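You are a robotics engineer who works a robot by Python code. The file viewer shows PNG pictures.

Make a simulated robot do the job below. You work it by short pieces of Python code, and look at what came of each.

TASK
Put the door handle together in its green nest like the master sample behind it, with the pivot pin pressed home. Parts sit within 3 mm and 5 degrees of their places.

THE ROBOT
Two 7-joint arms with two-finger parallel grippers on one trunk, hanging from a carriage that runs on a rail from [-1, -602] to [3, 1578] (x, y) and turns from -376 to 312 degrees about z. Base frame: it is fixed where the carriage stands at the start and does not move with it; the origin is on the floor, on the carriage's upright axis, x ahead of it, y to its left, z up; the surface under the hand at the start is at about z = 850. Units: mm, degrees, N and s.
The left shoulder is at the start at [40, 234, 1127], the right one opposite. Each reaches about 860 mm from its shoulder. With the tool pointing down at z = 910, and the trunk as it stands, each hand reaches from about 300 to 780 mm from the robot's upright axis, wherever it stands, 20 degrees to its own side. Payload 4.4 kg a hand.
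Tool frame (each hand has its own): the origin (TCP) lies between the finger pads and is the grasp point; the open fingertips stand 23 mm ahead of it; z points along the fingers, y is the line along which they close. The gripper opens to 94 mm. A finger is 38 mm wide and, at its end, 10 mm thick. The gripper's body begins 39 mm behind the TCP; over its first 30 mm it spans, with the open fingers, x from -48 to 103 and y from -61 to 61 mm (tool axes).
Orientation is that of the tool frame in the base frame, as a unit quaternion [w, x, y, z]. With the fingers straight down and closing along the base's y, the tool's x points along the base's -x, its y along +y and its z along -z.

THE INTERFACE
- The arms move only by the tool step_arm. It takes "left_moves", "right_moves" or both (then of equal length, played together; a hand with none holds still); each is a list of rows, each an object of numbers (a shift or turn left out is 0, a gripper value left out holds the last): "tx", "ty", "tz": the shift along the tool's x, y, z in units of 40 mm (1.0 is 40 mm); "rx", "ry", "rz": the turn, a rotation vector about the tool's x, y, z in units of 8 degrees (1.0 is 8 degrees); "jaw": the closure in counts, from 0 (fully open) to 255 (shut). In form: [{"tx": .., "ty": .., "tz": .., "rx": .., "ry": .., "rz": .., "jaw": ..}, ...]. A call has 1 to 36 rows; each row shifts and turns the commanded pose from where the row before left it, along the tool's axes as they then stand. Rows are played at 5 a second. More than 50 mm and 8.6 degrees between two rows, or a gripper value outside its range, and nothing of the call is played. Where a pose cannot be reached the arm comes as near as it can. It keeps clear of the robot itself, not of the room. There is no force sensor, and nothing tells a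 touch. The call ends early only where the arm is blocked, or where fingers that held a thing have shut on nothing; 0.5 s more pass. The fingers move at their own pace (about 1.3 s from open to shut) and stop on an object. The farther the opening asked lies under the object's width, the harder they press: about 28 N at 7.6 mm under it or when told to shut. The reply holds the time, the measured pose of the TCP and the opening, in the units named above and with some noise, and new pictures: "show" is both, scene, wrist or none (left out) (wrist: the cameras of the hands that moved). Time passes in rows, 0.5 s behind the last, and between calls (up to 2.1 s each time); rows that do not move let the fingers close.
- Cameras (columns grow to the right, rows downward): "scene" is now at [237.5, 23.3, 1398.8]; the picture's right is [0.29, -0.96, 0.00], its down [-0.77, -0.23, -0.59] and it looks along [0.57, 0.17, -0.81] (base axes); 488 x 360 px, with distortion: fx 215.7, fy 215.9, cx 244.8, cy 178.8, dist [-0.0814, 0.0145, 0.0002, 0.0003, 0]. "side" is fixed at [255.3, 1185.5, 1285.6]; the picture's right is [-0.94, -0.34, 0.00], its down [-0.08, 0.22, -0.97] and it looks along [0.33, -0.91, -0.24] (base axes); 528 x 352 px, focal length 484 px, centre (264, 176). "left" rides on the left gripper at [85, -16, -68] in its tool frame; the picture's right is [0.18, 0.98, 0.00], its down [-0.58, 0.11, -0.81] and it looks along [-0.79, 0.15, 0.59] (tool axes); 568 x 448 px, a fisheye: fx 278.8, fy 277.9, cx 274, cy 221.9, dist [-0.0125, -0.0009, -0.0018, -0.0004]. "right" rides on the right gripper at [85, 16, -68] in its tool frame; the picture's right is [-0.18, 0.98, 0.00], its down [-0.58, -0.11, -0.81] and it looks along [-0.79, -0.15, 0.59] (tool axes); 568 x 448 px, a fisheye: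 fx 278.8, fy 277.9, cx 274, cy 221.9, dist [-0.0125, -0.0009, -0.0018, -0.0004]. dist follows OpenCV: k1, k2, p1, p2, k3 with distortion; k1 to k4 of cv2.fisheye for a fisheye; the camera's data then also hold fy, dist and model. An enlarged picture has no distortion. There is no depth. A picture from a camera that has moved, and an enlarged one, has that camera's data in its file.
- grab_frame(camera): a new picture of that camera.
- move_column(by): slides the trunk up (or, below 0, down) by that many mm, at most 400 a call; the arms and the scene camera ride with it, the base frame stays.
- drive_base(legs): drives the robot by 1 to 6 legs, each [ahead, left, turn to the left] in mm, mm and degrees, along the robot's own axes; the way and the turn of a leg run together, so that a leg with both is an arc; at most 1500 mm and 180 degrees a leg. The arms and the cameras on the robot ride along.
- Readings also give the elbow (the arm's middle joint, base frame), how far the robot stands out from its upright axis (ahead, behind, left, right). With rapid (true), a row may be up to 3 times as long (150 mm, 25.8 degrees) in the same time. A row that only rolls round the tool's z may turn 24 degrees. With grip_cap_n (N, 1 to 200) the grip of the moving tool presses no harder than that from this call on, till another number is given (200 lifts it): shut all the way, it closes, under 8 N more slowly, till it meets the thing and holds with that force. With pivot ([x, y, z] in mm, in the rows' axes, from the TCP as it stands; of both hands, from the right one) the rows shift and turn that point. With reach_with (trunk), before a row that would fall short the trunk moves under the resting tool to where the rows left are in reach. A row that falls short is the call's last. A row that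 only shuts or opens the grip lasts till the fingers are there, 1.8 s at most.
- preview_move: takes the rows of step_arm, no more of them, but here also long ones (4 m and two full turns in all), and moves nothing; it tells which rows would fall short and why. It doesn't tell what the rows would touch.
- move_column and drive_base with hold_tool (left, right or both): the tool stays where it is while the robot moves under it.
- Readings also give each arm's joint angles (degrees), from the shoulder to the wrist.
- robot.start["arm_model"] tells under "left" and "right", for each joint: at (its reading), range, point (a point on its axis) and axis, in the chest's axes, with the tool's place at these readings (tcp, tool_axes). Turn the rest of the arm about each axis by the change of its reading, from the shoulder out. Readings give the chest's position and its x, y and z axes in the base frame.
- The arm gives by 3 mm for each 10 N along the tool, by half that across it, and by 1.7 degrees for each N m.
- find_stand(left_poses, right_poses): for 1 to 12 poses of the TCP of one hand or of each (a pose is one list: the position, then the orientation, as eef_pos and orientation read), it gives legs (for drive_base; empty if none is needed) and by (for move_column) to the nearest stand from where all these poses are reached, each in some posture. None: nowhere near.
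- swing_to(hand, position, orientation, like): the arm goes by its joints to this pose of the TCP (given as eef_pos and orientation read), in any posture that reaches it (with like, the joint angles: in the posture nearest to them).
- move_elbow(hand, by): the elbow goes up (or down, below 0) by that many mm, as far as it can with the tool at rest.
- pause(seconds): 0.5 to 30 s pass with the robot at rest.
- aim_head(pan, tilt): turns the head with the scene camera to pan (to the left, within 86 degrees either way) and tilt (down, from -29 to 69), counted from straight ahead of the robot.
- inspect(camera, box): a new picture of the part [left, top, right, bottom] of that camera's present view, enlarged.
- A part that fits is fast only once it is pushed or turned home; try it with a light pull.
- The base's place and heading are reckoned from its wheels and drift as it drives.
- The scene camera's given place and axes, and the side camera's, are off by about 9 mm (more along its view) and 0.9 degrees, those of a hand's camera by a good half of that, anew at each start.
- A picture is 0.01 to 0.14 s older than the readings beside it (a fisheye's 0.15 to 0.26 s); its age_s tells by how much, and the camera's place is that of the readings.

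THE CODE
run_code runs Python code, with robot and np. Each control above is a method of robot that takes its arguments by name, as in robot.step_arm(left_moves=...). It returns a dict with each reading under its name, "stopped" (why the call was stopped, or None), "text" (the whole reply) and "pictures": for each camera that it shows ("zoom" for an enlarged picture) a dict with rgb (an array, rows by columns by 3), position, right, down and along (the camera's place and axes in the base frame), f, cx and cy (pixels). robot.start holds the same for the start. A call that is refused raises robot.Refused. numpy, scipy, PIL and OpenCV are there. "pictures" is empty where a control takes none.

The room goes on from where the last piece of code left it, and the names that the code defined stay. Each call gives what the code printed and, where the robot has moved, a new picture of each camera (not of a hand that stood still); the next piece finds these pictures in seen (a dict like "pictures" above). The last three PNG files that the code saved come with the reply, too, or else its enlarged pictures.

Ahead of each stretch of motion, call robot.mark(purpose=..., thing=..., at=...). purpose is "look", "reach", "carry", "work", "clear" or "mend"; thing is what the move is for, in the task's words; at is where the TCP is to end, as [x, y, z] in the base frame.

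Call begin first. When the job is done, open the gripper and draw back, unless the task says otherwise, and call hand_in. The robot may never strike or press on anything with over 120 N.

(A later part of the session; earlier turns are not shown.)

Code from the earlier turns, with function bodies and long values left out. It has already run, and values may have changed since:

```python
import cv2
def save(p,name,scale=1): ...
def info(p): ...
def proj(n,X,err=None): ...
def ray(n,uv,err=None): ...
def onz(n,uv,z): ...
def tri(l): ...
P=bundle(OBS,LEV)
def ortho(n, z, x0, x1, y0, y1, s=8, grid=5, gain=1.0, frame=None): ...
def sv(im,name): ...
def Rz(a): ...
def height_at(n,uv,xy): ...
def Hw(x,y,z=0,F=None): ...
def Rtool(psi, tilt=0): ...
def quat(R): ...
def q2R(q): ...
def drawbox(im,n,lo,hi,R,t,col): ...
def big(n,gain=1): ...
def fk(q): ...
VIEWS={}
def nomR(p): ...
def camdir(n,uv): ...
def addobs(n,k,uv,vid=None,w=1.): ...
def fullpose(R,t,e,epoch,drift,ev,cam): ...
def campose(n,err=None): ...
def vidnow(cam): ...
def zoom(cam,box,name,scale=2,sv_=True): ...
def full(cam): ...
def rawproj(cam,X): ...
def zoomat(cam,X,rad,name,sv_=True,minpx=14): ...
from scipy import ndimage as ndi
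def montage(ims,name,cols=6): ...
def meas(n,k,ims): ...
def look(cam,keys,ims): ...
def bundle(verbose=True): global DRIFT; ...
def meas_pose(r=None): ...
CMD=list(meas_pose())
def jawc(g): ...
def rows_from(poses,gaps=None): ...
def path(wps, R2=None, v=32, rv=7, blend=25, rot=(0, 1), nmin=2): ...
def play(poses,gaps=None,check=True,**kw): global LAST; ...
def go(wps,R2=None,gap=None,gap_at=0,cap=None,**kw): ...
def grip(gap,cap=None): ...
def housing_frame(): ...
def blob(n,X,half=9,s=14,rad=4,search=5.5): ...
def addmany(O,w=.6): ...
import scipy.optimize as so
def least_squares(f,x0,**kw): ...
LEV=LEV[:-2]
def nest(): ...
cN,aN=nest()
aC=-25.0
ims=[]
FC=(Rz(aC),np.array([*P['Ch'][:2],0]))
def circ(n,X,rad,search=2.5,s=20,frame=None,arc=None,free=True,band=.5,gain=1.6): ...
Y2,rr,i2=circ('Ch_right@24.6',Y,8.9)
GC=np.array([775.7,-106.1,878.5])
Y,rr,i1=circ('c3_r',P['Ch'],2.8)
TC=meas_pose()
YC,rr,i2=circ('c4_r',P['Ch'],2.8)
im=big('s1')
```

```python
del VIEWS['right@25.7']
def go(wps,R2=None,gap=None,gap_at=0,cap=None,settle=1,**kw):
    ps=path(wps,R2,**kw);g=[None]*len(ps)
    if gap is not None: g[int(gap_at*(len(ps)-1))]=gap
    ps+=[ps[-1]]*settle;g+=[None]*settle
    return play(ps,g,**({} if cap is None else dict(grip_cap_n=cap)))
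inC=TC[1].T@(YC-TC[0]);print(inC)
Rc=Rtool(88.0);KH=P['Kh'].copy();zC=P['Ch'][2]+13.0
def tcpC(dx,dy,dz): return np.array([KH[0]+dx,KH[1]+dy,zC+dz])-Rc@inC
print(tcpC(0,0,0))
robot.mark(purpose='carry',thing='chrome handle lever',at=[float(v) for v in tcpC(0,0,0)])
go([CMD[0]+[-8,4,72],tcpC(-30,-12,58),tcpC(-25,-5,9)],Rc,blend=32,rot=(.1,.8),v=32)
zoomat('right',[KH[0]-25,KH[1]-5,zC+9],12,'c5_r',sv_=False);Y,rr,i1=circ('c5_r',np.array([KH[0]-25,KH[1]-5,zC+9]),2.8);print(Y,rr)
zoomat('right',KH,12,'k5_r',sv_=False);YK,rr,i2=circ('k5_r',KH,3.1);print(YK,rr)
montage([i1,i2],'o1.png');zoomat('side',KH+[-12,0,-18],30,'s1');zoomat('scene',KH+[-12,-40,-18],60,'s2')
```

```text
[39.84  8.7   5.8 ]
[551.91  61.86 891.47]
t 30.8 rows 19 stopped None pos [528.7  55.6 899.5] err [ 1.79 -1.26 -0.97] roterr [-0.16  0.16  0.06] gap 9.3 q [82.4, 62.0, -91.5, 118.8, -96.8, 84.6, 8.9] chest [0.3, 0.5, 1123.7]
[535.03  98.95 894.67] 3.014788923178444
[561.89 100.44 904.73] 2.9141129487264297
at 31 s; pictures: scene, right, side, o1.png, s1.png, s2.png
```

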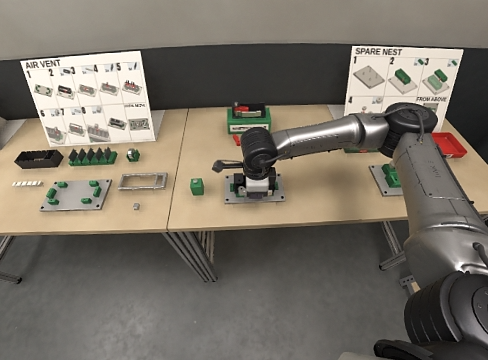

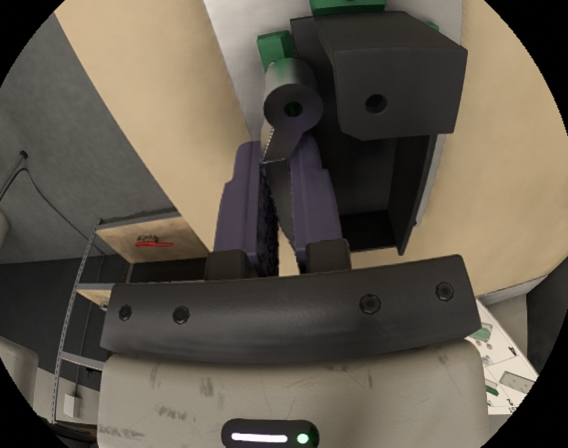

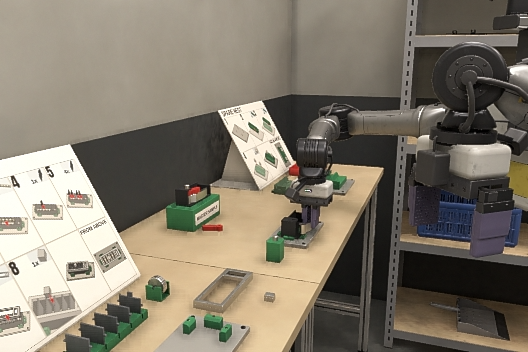

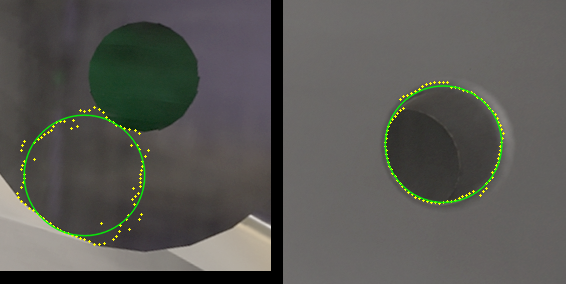

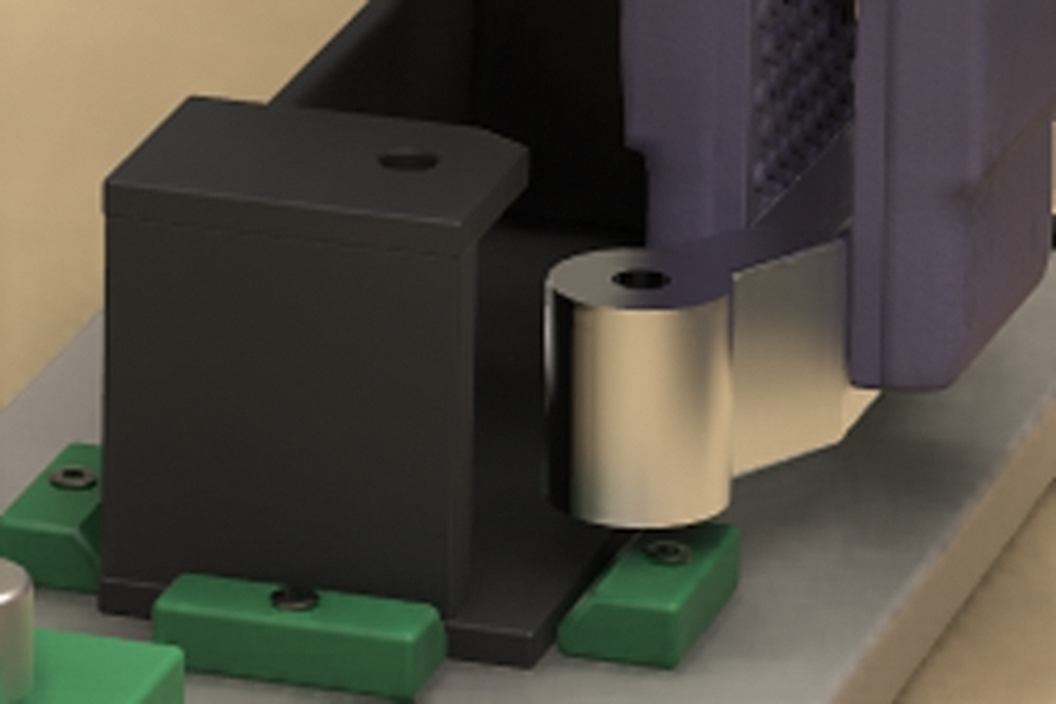

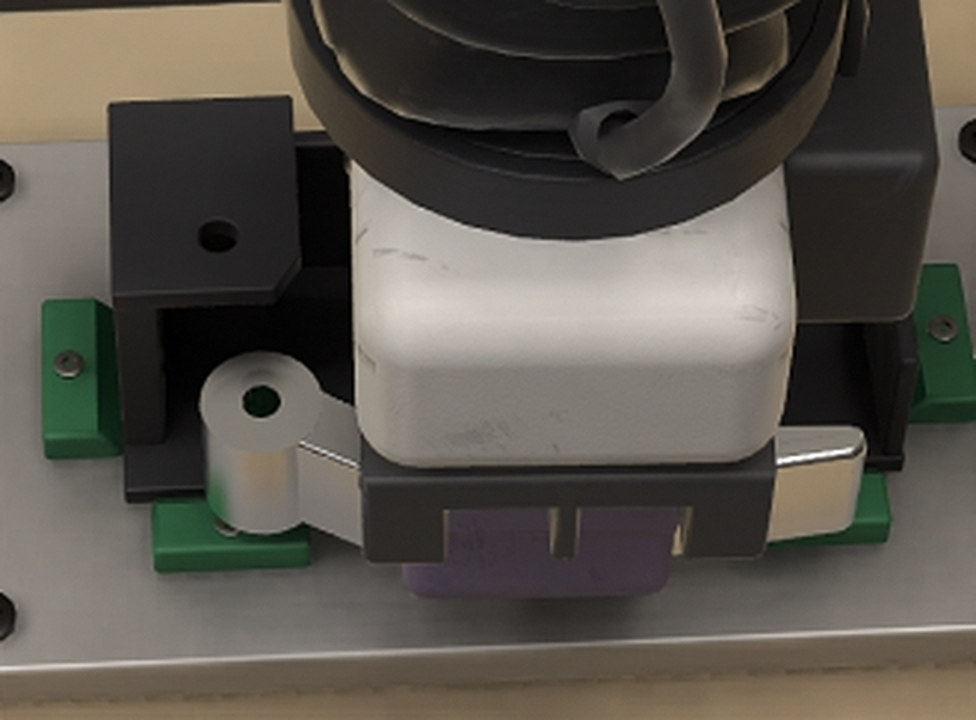

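```python
Y,rr,i1=circ('c5_r',np.array([539.8,96.0,893.5]),2.8);print(Y,rr)
ims=[];look('scene',['cFL','cFR','cNL','cNR'],ims)
addmany({'c5_r':dict(L1=proj('c5_r',Y)),'k5_r':dict(Kh=proj('k5_r',YK)),'s1':dict(L1=(641,278.5)),'s2':dict(L1=(261,401),Kh=(218,236),sL=(68,364),sR=(943,328))},w=1)
bundle(False);p,R=meas_pose();print(P['L1'],p+R@inC,P['Kh'],VIEWS[vidnow('right')]['e'],P['Kh']-P['L1'])
print(circ('c5_r',P['L1'],2.8)[:2],circ('k5_r',P['Kh'],3.0)[:2])
zoomat('right',KH+[-5,0,0],24,'k6_r',sv_=False)
FK=(Rz(aN),np.array([*P['Kh'][:2],0]))
sv(ortho('k6_r',P['Kh'][2],-15,30,-17,20,s=20,frame=FK,gain=2),'o1.png')
sv(ortho('s2',P['L1'][2],-45,-10,-100,10,s=10,frame=FK),'o2.png')
```

```text
[539.9   95.29 893.5 ] 2.799716330185494
scene@30.8 cFL [-0.27 -0.15  0.  ] 4.53 True
scene@30.8 cFR [-0.19 -0.06  0.  ] 4.55 True
scene@30.8 cNL [-0.1  -0.16  0.  ] 4.45 True
scene@30.8 cNR [-0.04 -0.11  0.  ] 4.47 True
cost 146.0 right [-3.77  0.8   3.5   0.04 -0.06  0.08] sd [0.24 1.71 1.27 0.05 0.05 0.05] scene [ -0.46  -0.03 -10.81   0.41   0.06   0.63] drift [-0.36  0.54  0.01] cFL [606.53 137.83 861.3 ] sd [0.23 0.24 2.12]
[539.75  95.87 893.58] [538.73  95.1  893.56] [561.76 101.12 904.82] [-0.03 -0.29 -0.21  0.02  0.   -0.01] [22.01  5.26 11.24]
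(array([539.79,  95.87, 893.58]), np.float64(2.791780196145451)) (array([561.71, 101.05, 904.82]), np.float64(2.906403000353801))
at 31 s; pictures: o1.png, o2.png
```

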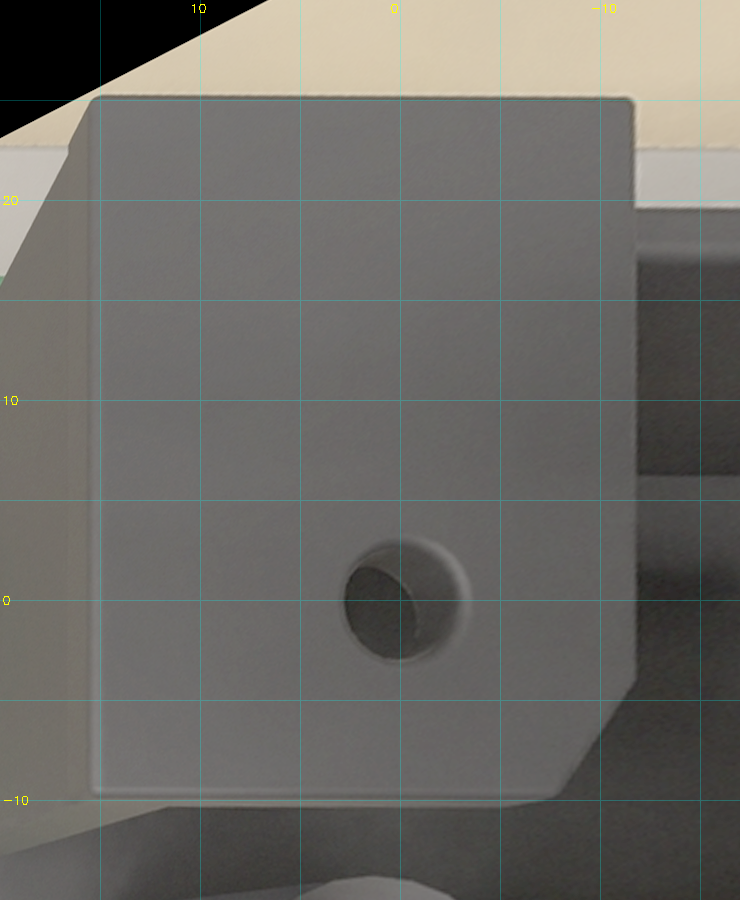

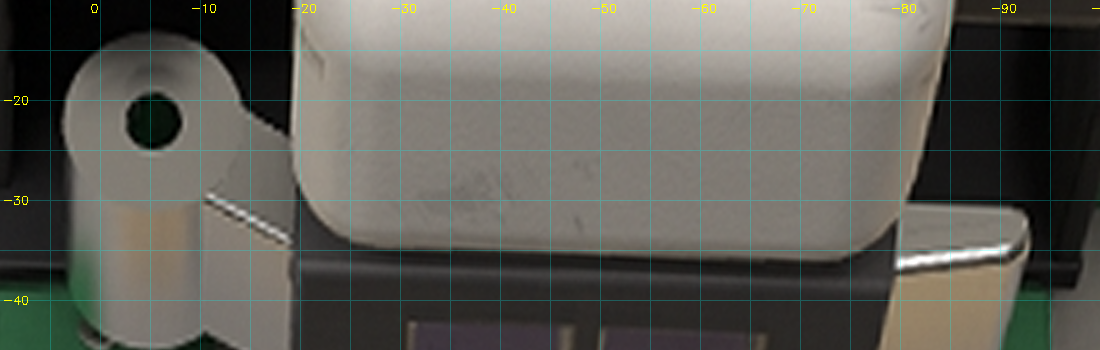

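```python
Rcam,tcam=campose('c5_r');inCam=Rcam.T@(P['L1']-tcam)
HOFF=np.array([0.05,-0.2,0])
def rel(tag):
    n='k_%s'%tag;zoomat('right',P['Kh'],12,n,sv_=False);YK,rr,im=circ(n,P['Kh'],2.95,search=2)
    R,t=campose(n);L=t+R@inCam;print('roof hole',YK,round(rr,2),'held',L,'to go',YK+HOFF-L);return YK+HOFF-L,L,im
c0=CMD[0].copy();tg=c0+[21.6,4.7,-6.3]
robot.mark(purpose='carry',thing='chrome handle lever',at=[float(v) for v in tg+[0,0,-1.5]])
go([c0+[15,2.5,-1],tg],v=6,blend=6,settle=2)
d,L,im=rel('a');sv(im,'o1.png');zoomat('side',KH+[-5,0,-18],30,'s1');zoomat('scene',KH+[-5,-40,-18],60,'s2')
```

```text
t 32.3 rows 7 stopped None pos [549.4  61.1 893.1] err [ 0.89 -0.46 -1.07] roterr [-0.16  0.16  0.06] gap 9.3 q [81.9, 61.1, -91.3, 114.4, -96.9, 84.0, 5.4] chest [0.3, 0.6, 1123.7]
roof hole [561.59 101.79 904.82] 2.91 held [560.61 100.74 887.09] to go [ 1.03  0.85 17.73]
at 32 s; pictures: scene, right, side, o1.png, s1.png, s2.png
```

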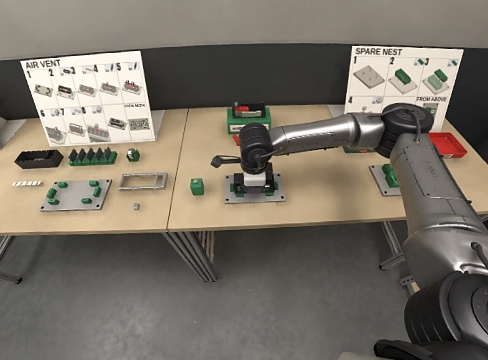

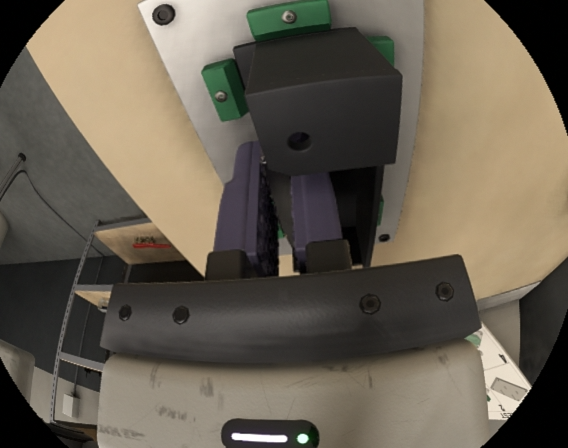

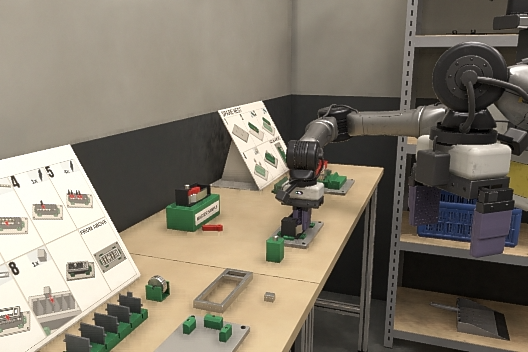

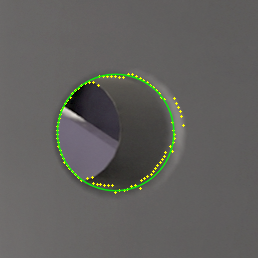

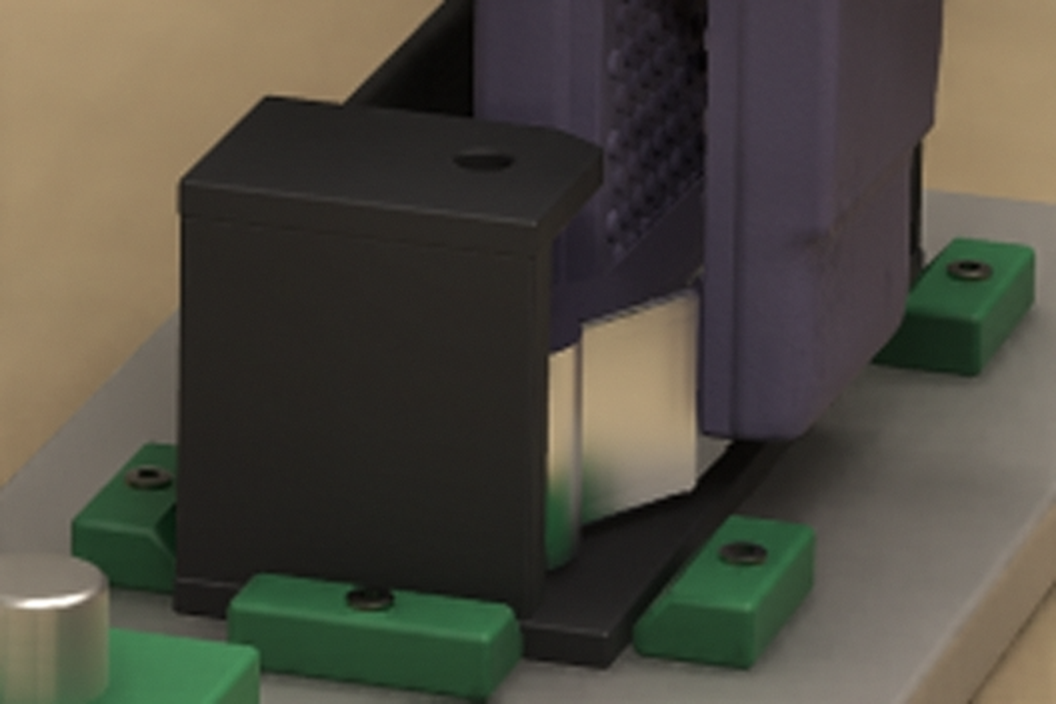

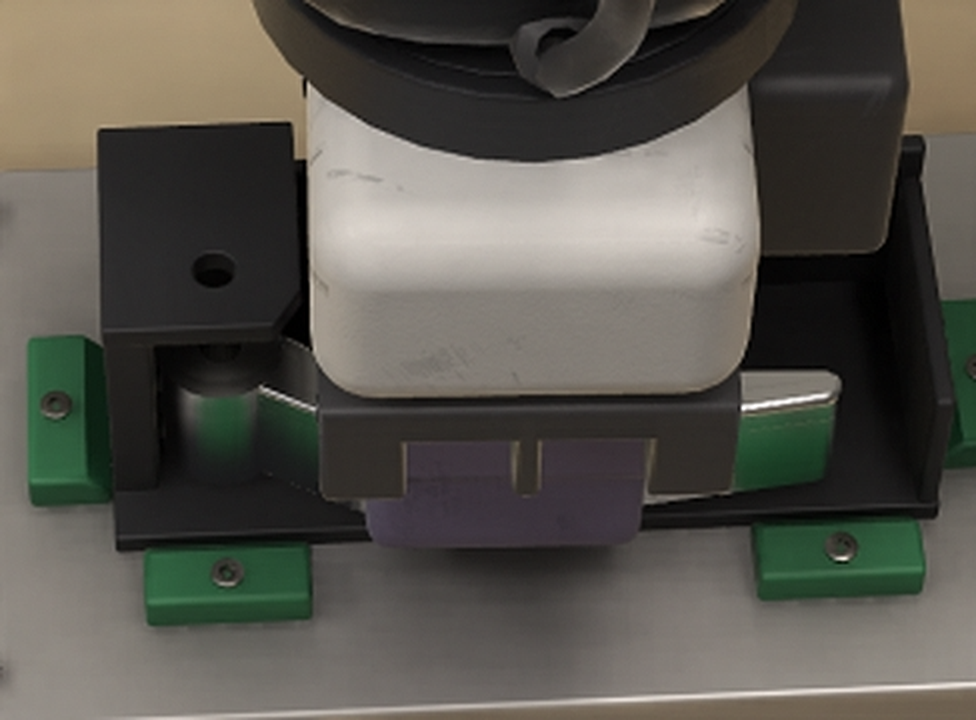

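```python
def scene_rel(tag,zl,arc=(100,225)):
    n='ks_'+tag;zoomat('scene',P['Kh']+[0,0,-10],20,n,sv_=False)
    YK,rr,i1=circ(n,P['Kh'],3.0,search=1.5,gain=2.2)
    Y,r2,i2=circ(n,np.array([YK[0],YK[1],zl]),8.85,search=2,arc=arc,free=False,gain=2.2)
    print('scene roof',YK,round(rr,2),'boss',Y,'to go',YK-Y)
    F=(Rz(aN),np.array([*YK[:2],0]))
    a=ortho(n,P['Kh'][2],-20,28,-20,20,s=14,frame=F,gain=2.4);b=ortho(n,zl,-20,28,-20,20,s=14,frame=F,gain=2.4)
    for r_ in(2.8,8.85): cv2.circle(b,(20*14,28*14),int(r_*14),(255,255,0),1,cv2.LINE_AA)
    montage([a,b,i1,i2],'o1.png',2)
scene_rel('a',887.1)
zoomat('right',KH+[3,0,0],22,'k7_r',sv_=False)
FK=(Rz(aN),np.array([*P['Kh'][:2],0]))
sv(ortho('k7_r',P['Kh'][2],-15,30,-17,20,s=20,frame=FK,gain=2),'o2.png')
```

```text
scene roof [561.84 101.01 904.82] 2.87 boss [561.17 100.66 887.1 ] to go [ 0.67  0.35 17.72]
at 32 s; pictures: o1.png, o2.png
```

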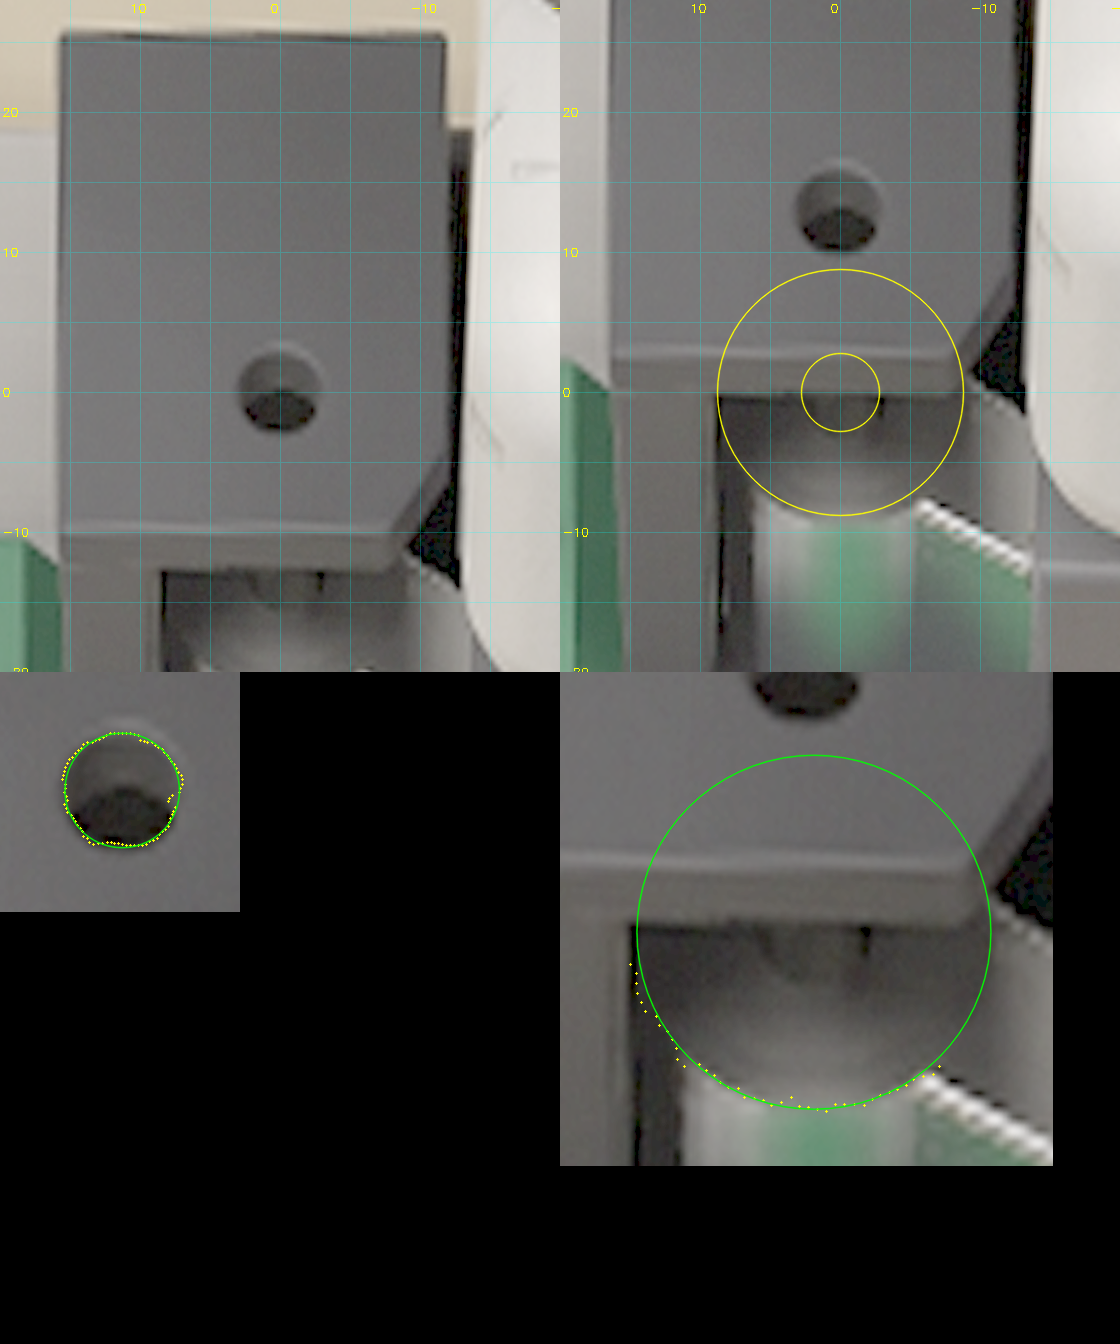

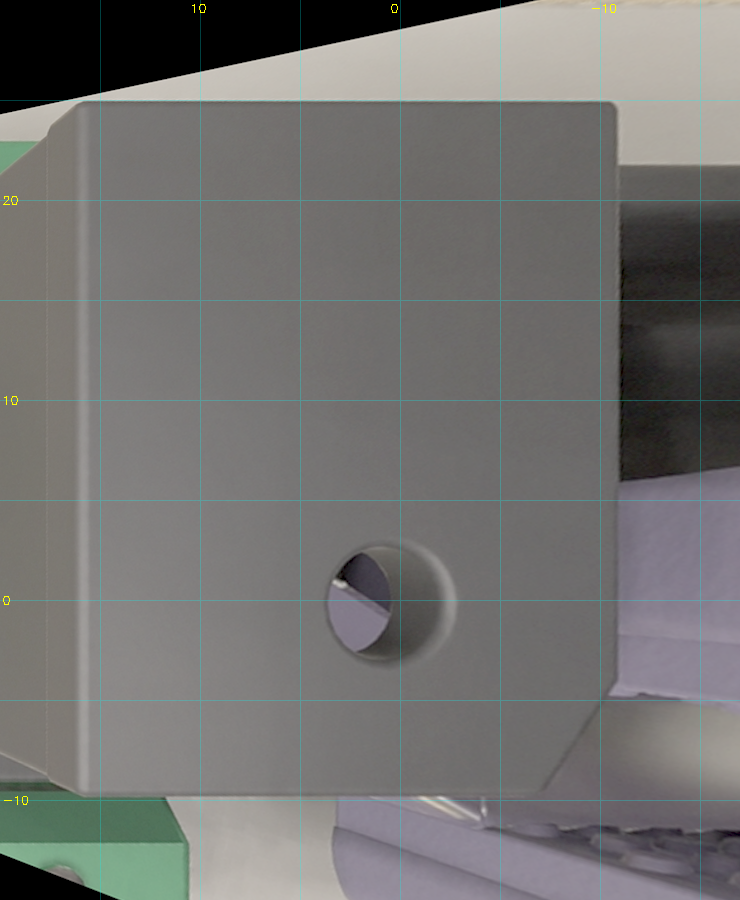

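```python
c0=CMD[0].copy();tg=c0+[0.85,0.55,-1.4]
robot.mark(purpose='carry',thing='chrome handle lever',at=[float(v) for v in tg])
play([(c0+[.85,.55,-.5],Rc),(tg,Rc),(tg,Rc)])
d,L,im=rel('b');scene_rel('b',885.75);zoomat('side',KH+[-5,0,-18],30,'s1')
```

```text
t 33.0 rows 3 stopped None pos [550.6  62.7 892. ] err [ 1.24  0.59 -0.77] roterr [-0.16  0.16  0.06] gap 9.3 q [81.8, 60.9, -91.3, 114.1, -96.9, 83.9, 5.3] chest [0.3, 0.6, 1123.7]
roof hole [561.87 101.36 904.82] 2.93 held [561.96 101.59 886.64] to go [-0.04 -0.43 18.18]
scene roof [561.77 101.31 904.82] 2.9 boss [562.43 101.66 885.75] to go [-0.67 -0.34 19.07]
at 33 s; pictures: scene, side, o1.png, s1.png
```

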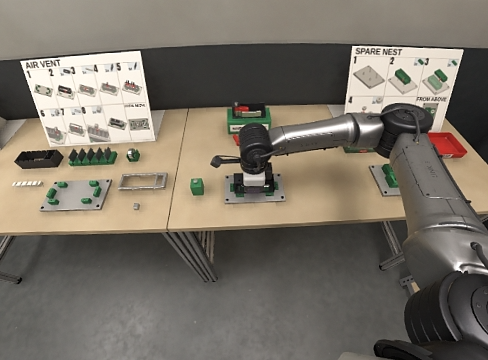

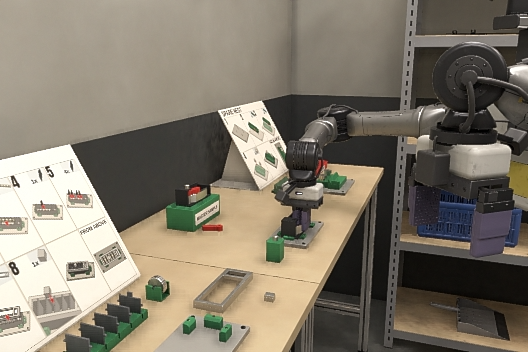

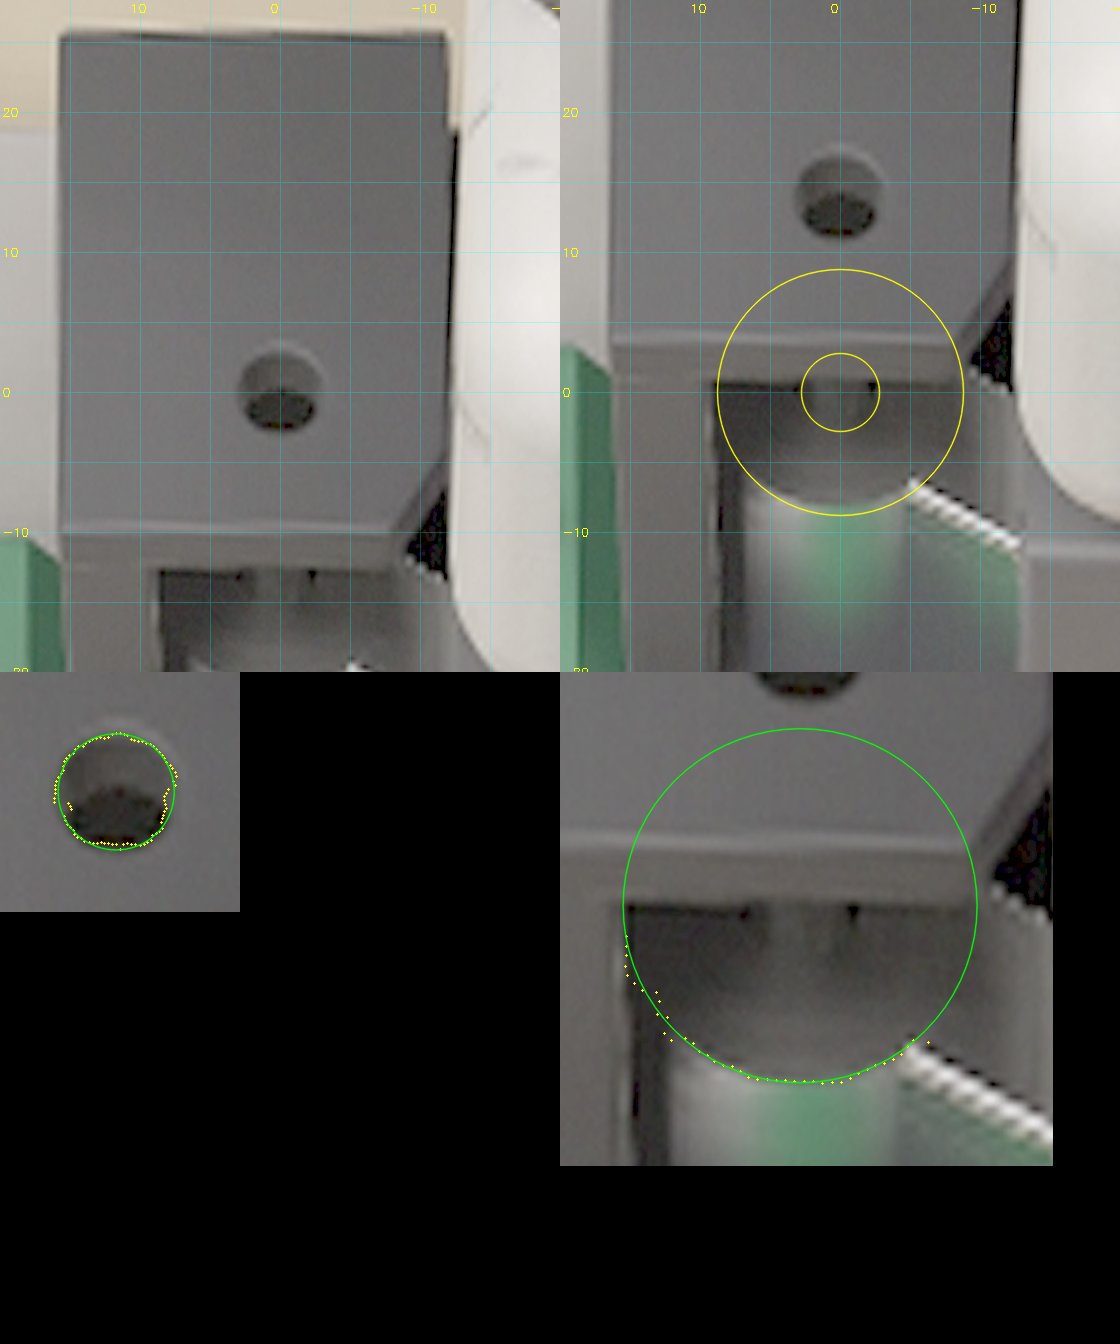

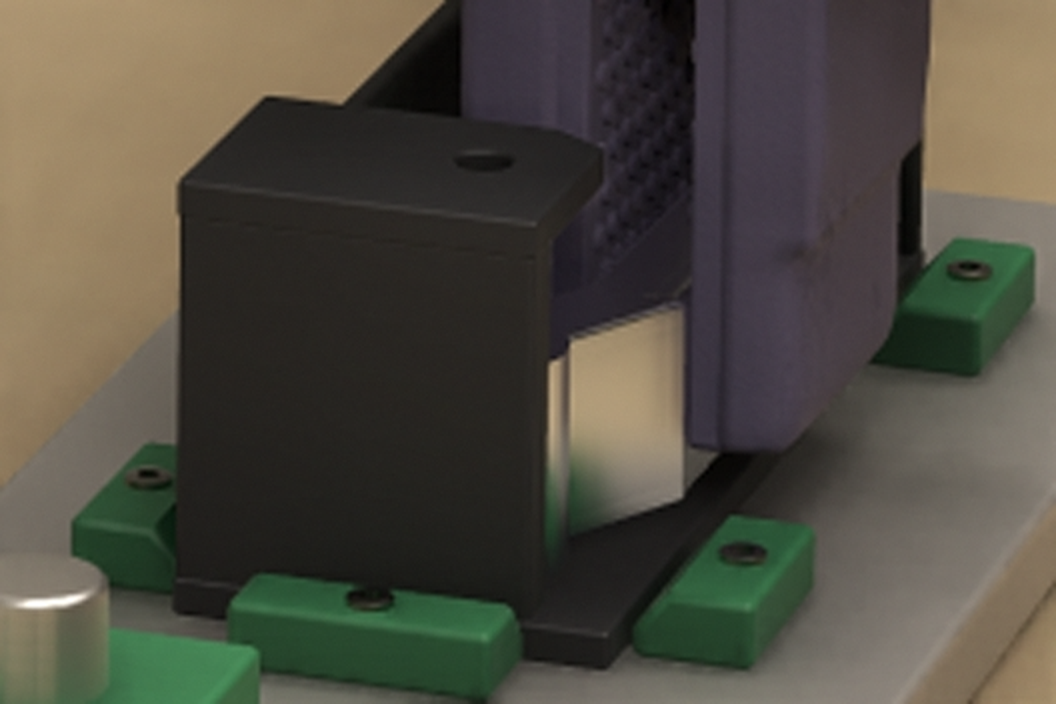

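```python
ZT=P['Jh'][2]-43.9;print('table',ZT,'Rh',P['Rh'])
print('ped',tri([('ms_side',(493,627)),('ms_s',(-10,466))]),onz('r_s',(267,161),ZT),onz('r_s',(975,302),ZT),onz('h5_r',(975,995),ZT),onz('h5_r',(150,1132),ZT))
print('master roof NL',tri([('ms_s',(144,198)),('ms_side',(391,273))]),'floor NL',tri([('ms_s',(114,405)),('ms_side',(449,545))]),'pin',tri([('ms_s',(244,134)),('ms_side',(383,175))]),'red kink',tri([('ms_s',(331,278)),('ms_side',(540,250))]))
FR=(Rz(0),np.array([*P['Rh'][:2],0]))
sv(np.hstack([ortho(n,P['Rh'][2],-12,50,-12,28,s=14,frame=FR) for n in('r_s','h5_r')]),'o1.png')
zoomat('scene',CMD[0]+[0,-15,55],60,'s2');p,R=meas_pose()
im=big('s2',1.5);drawbox(im,'s2',[-25,-49,-60],[25,49,-39],R,p,(255,255,0));drawbox(im,'s2',[-48,-12,-75],[-25,12,-45],R,p,(255,0,0));sv(im,'s2.png')
```

```text
table 850.8834833918609 Rh [761.39  98.03 863.41]
ped [816.16 135.46 909.47] [816.49 135.68 850.88] [816.05  41.27 850.88] [817.01 136.36 850.88] [815.78   3.44 850.88]
master roof NL [841.46 115.77 954.79] floor NL [833.38 116.17 914.4 ] pin [850.64 100.48 964.94] red kink [835.79  79.99 949.41]
at 33 s; pictures: o1.png, s2.png
```

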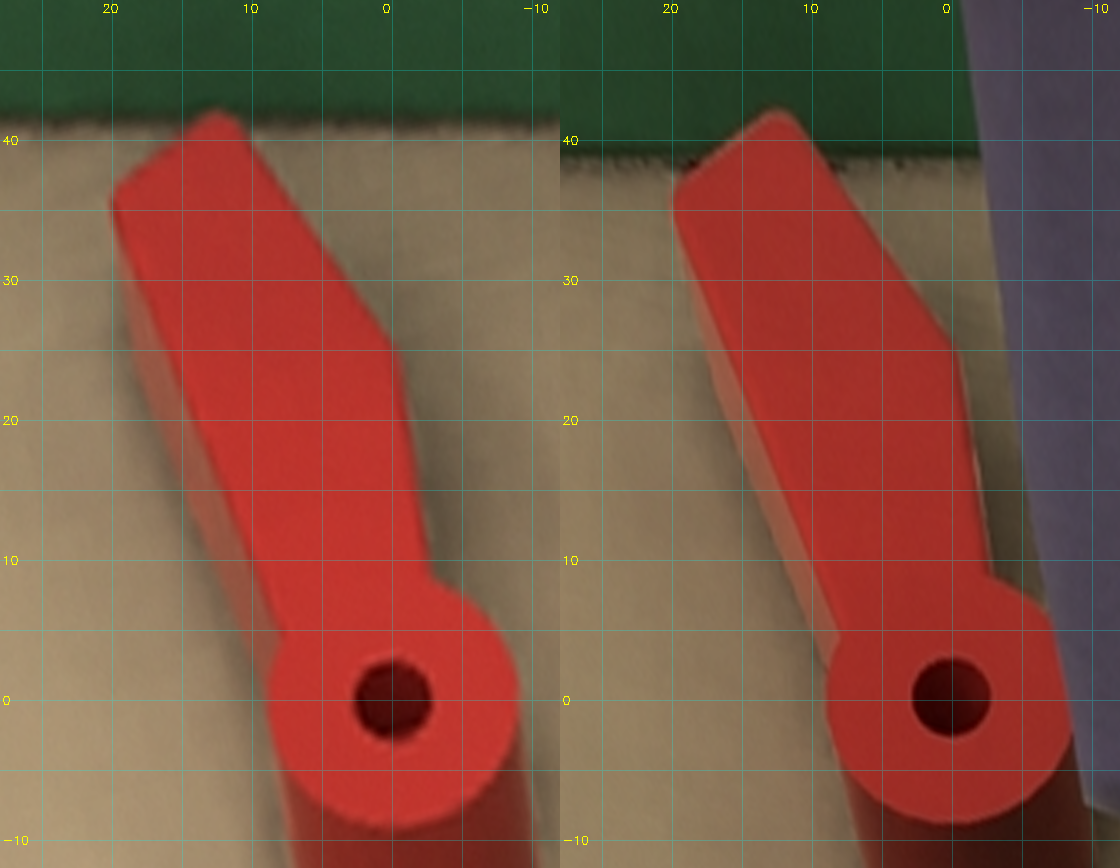

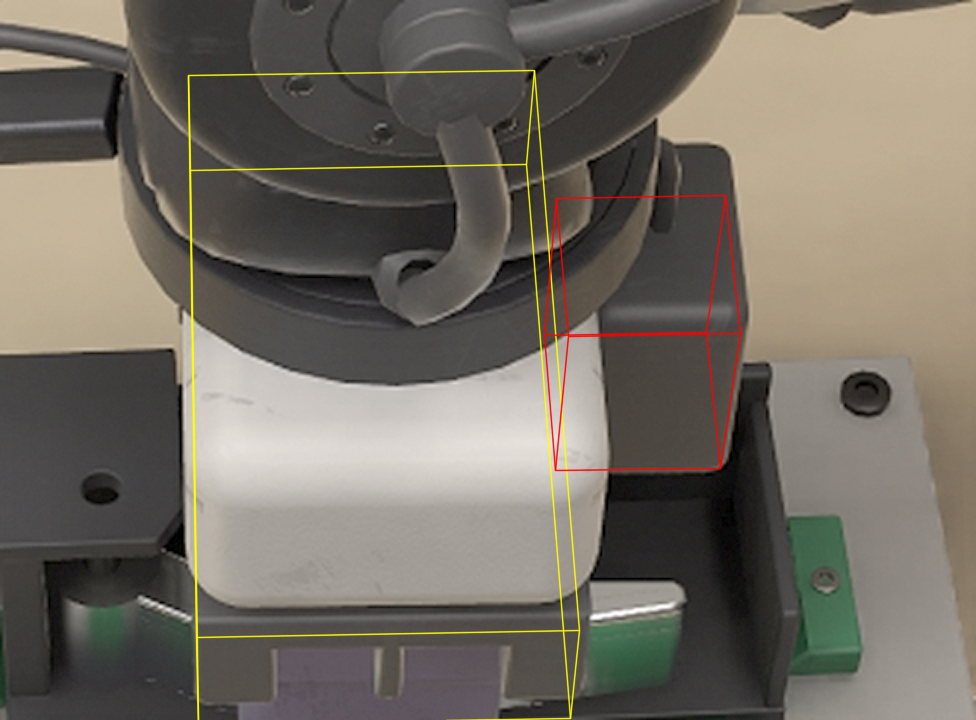

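```python
c0=CMD[0].copy()
robot.mark(purpose='clear',thing='chrome handle lever',at=[float(v) for v in c0+[0,0,55]])
t1=c0+[-0.1,-0.15,-0.5]
play([(t1,Rc),(t1,Rc),(t1,Rc)],[None,None,24])
Rr=Rtool(180,7);tipR=np.array([P['Rh'][0]+32.5,P['Rh'][1]+0.5,ZT+4.2]);GR=tipR-23*Rr[:,2];print(GR)
robot.mark(purpose='reach',thing='red lock lever',at=[float(v) for v in GR])
go([CMD[0]+[0,0,70],GR+[-38,-3,78],GR+[-11,0,24]],Rr,gap=46,gap_at=.4,blend=28,rot=(.17,.95),v=34,rv=8.2,settle=2)
zoomat('right',P['Rh']+[22,6,0],30,'r2_r',sv_=False);Y,rr,i1=circ('r2_r',P['Rh'],2.8);print(Y,rr,Y-P['Rh'])
sv(ortho('r2_r',P['Rh'][2],-12,60,-30,40,s=12,frame=FR),'o2.png')
zoomat('side',CMD[0]+[25,0,10],65,'s1');scene_rel('c',885.75)
```

```text
t 34.1 rows 3 stopped None pos [551.8  62.5 890.9] err [ 2.54  0.54 -1.37] roterr [0.   0.16 0.06] gap 24.4 q [81.6, 61.0, -91.4, 114.1, -97.1, 83.7, 5.3] chest [0.3, 0.6, 1123.7]
[791.09  98.53 877.91]
t 38.4 rows 21 stopped None pos [781.4  98.  901.1] err [ 1.31 -0.53 -0.81] roterr [-0.21  0.23 -0.24] gap 46.2 q [84.5, 43.9, -91.3, 59.9, -96.8, 80.1, -123.0] chest [0.8, -0.0, 1127.2]
[762.57  98.37 863.41] 2.8318979096879398 [1.18 0.34 0.  ]
scene roof [561.86 101.28 904.82] 2.88 boss [562.51 101.69 885.75] to go [-0.66 -0.41 19.07]
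at 38 s; pictures: scene, right, side, o2.png, s1.png, o1.png
```

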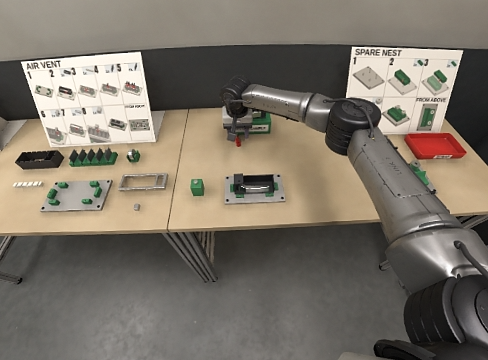

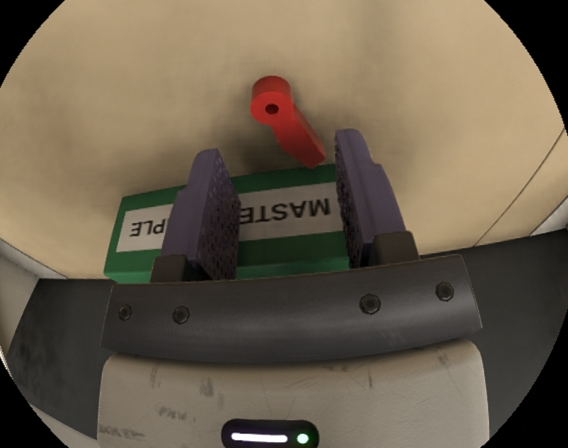

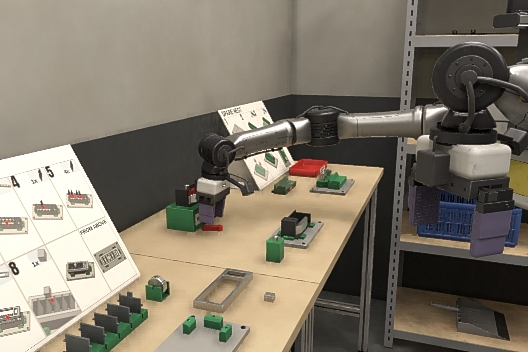

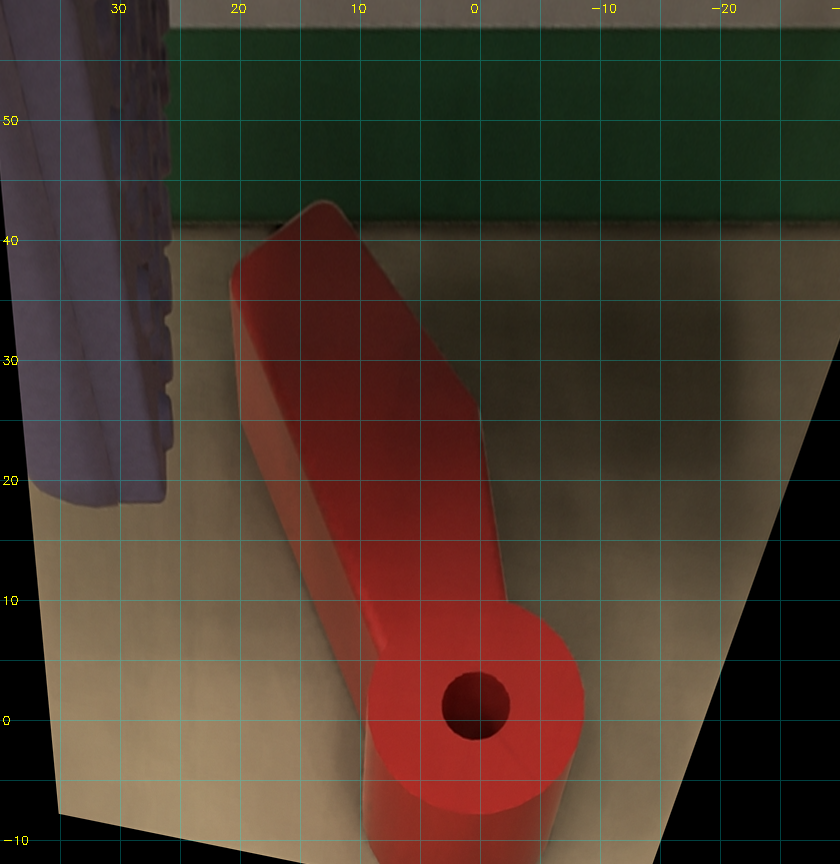

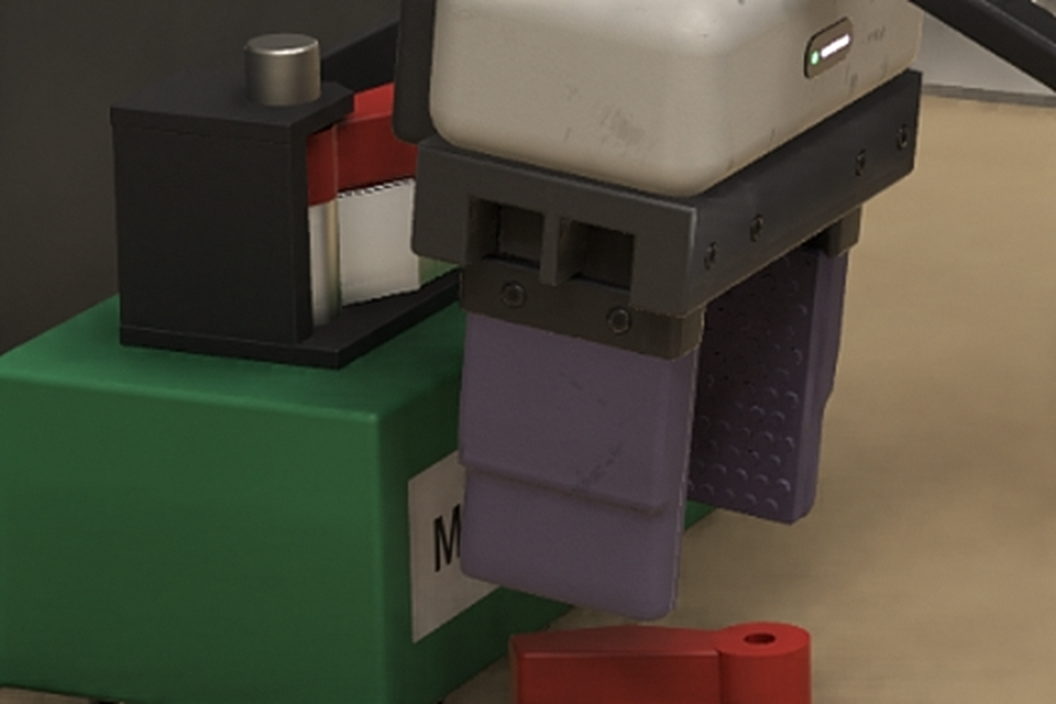

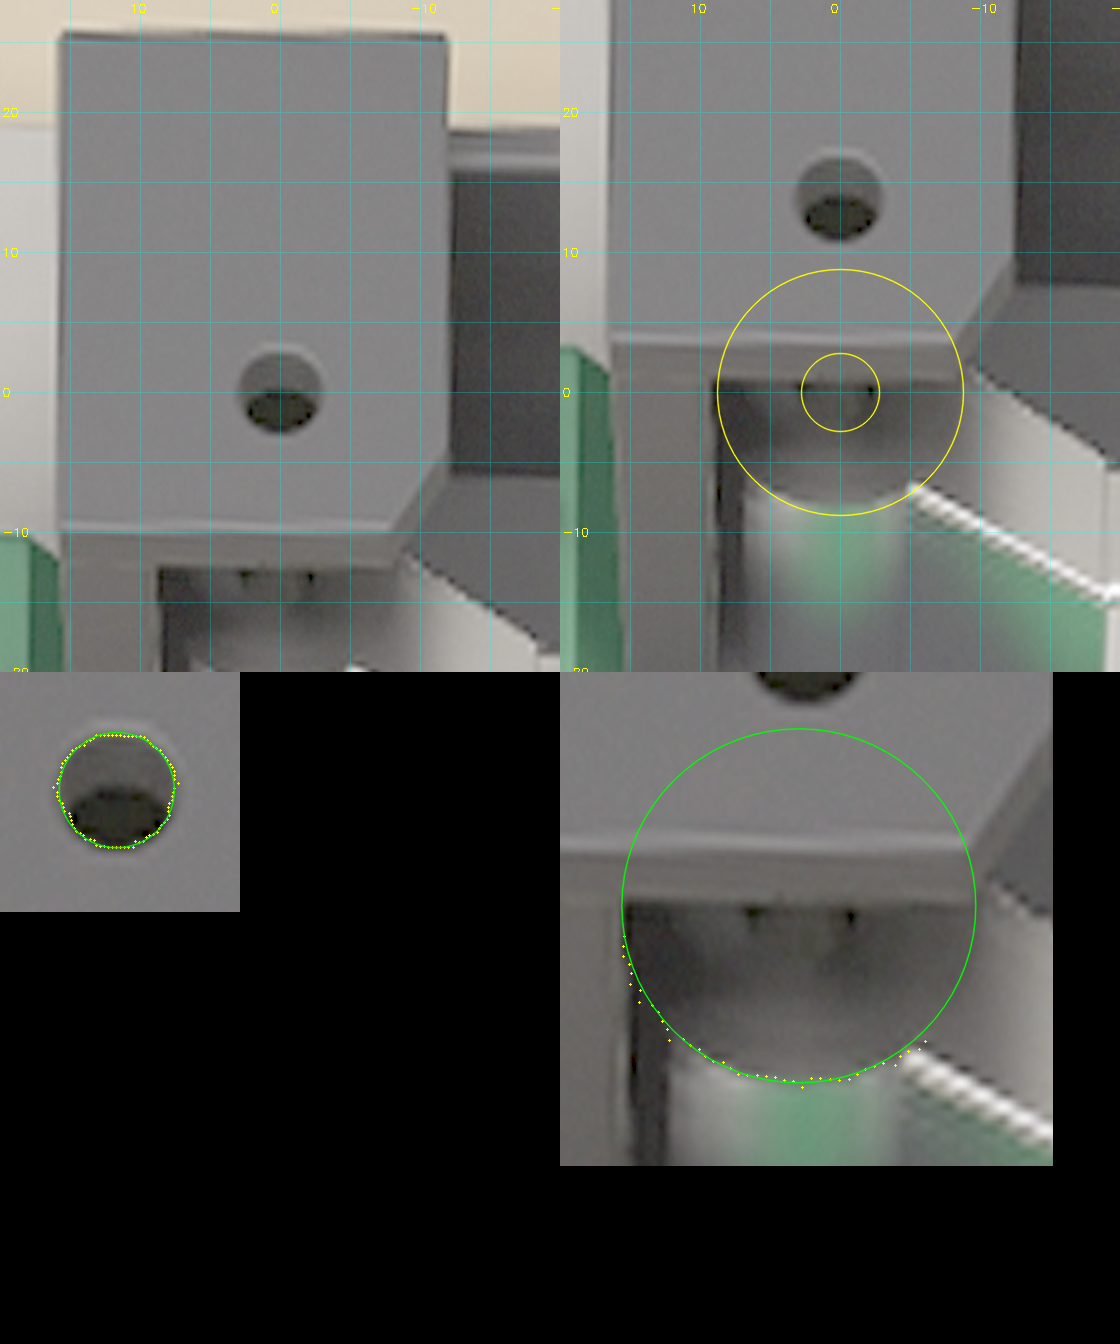

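```python
addobs('r2_r','Rh',proj('r2_r',Y))
robot.mark(purpose='reach',thing='red lock lever',at=[float(v) for v in GR])
go([GR+[-.3,.3,0.2]],v=9,settle=1)
zoomat('side',CMD[0]+[5,0,-8],35,'s1');p,R=meas_pose()
im=big('s1');drawbox(im,'s1',[-19,23,-39],[19,33,23],R,p,(0,255,0));drawbox(im,'s1',[770,p[1]+23,ZT],[816.3,p[1]+33,ZT+.01],np.eye(3),np.zeros(3),(255,255,0));sv(im,'s1.png')
grip(0);TR=meas_pose()
zoomat('right',P['Rh']+[14,0,0],26,'r3_r');zoomat('side',CMD[0]+[-5,0,-8],35,'s2')
```

```text
t 39.7 rows 5 stopped None pos [793.1  97.7 877.6] err [ 2.31 -1.13 -0.51] roterr [-0.21  0.23 -0.24] gap 46.2 q [82.3, 41.8, -91.2, 54.7, -96.7, 77.7, -125.8] chest [0.8, -0.0, 1127.2]
t 40.7 rows 1 stopped None pos [792.5  98.7 877.8] err [ 1.71 -0.13 -0.31] roterr [-0.23  0.23 -0.01] gap 14.5 q [82.4, 41.8, -91.2, 54.8, -96.7, 77.7, -126.3] chest [0.8, -0.0, 1127.2]
at 41 s; pictures: scene, right, side, s1.png, r3_r.png, s2.png
```

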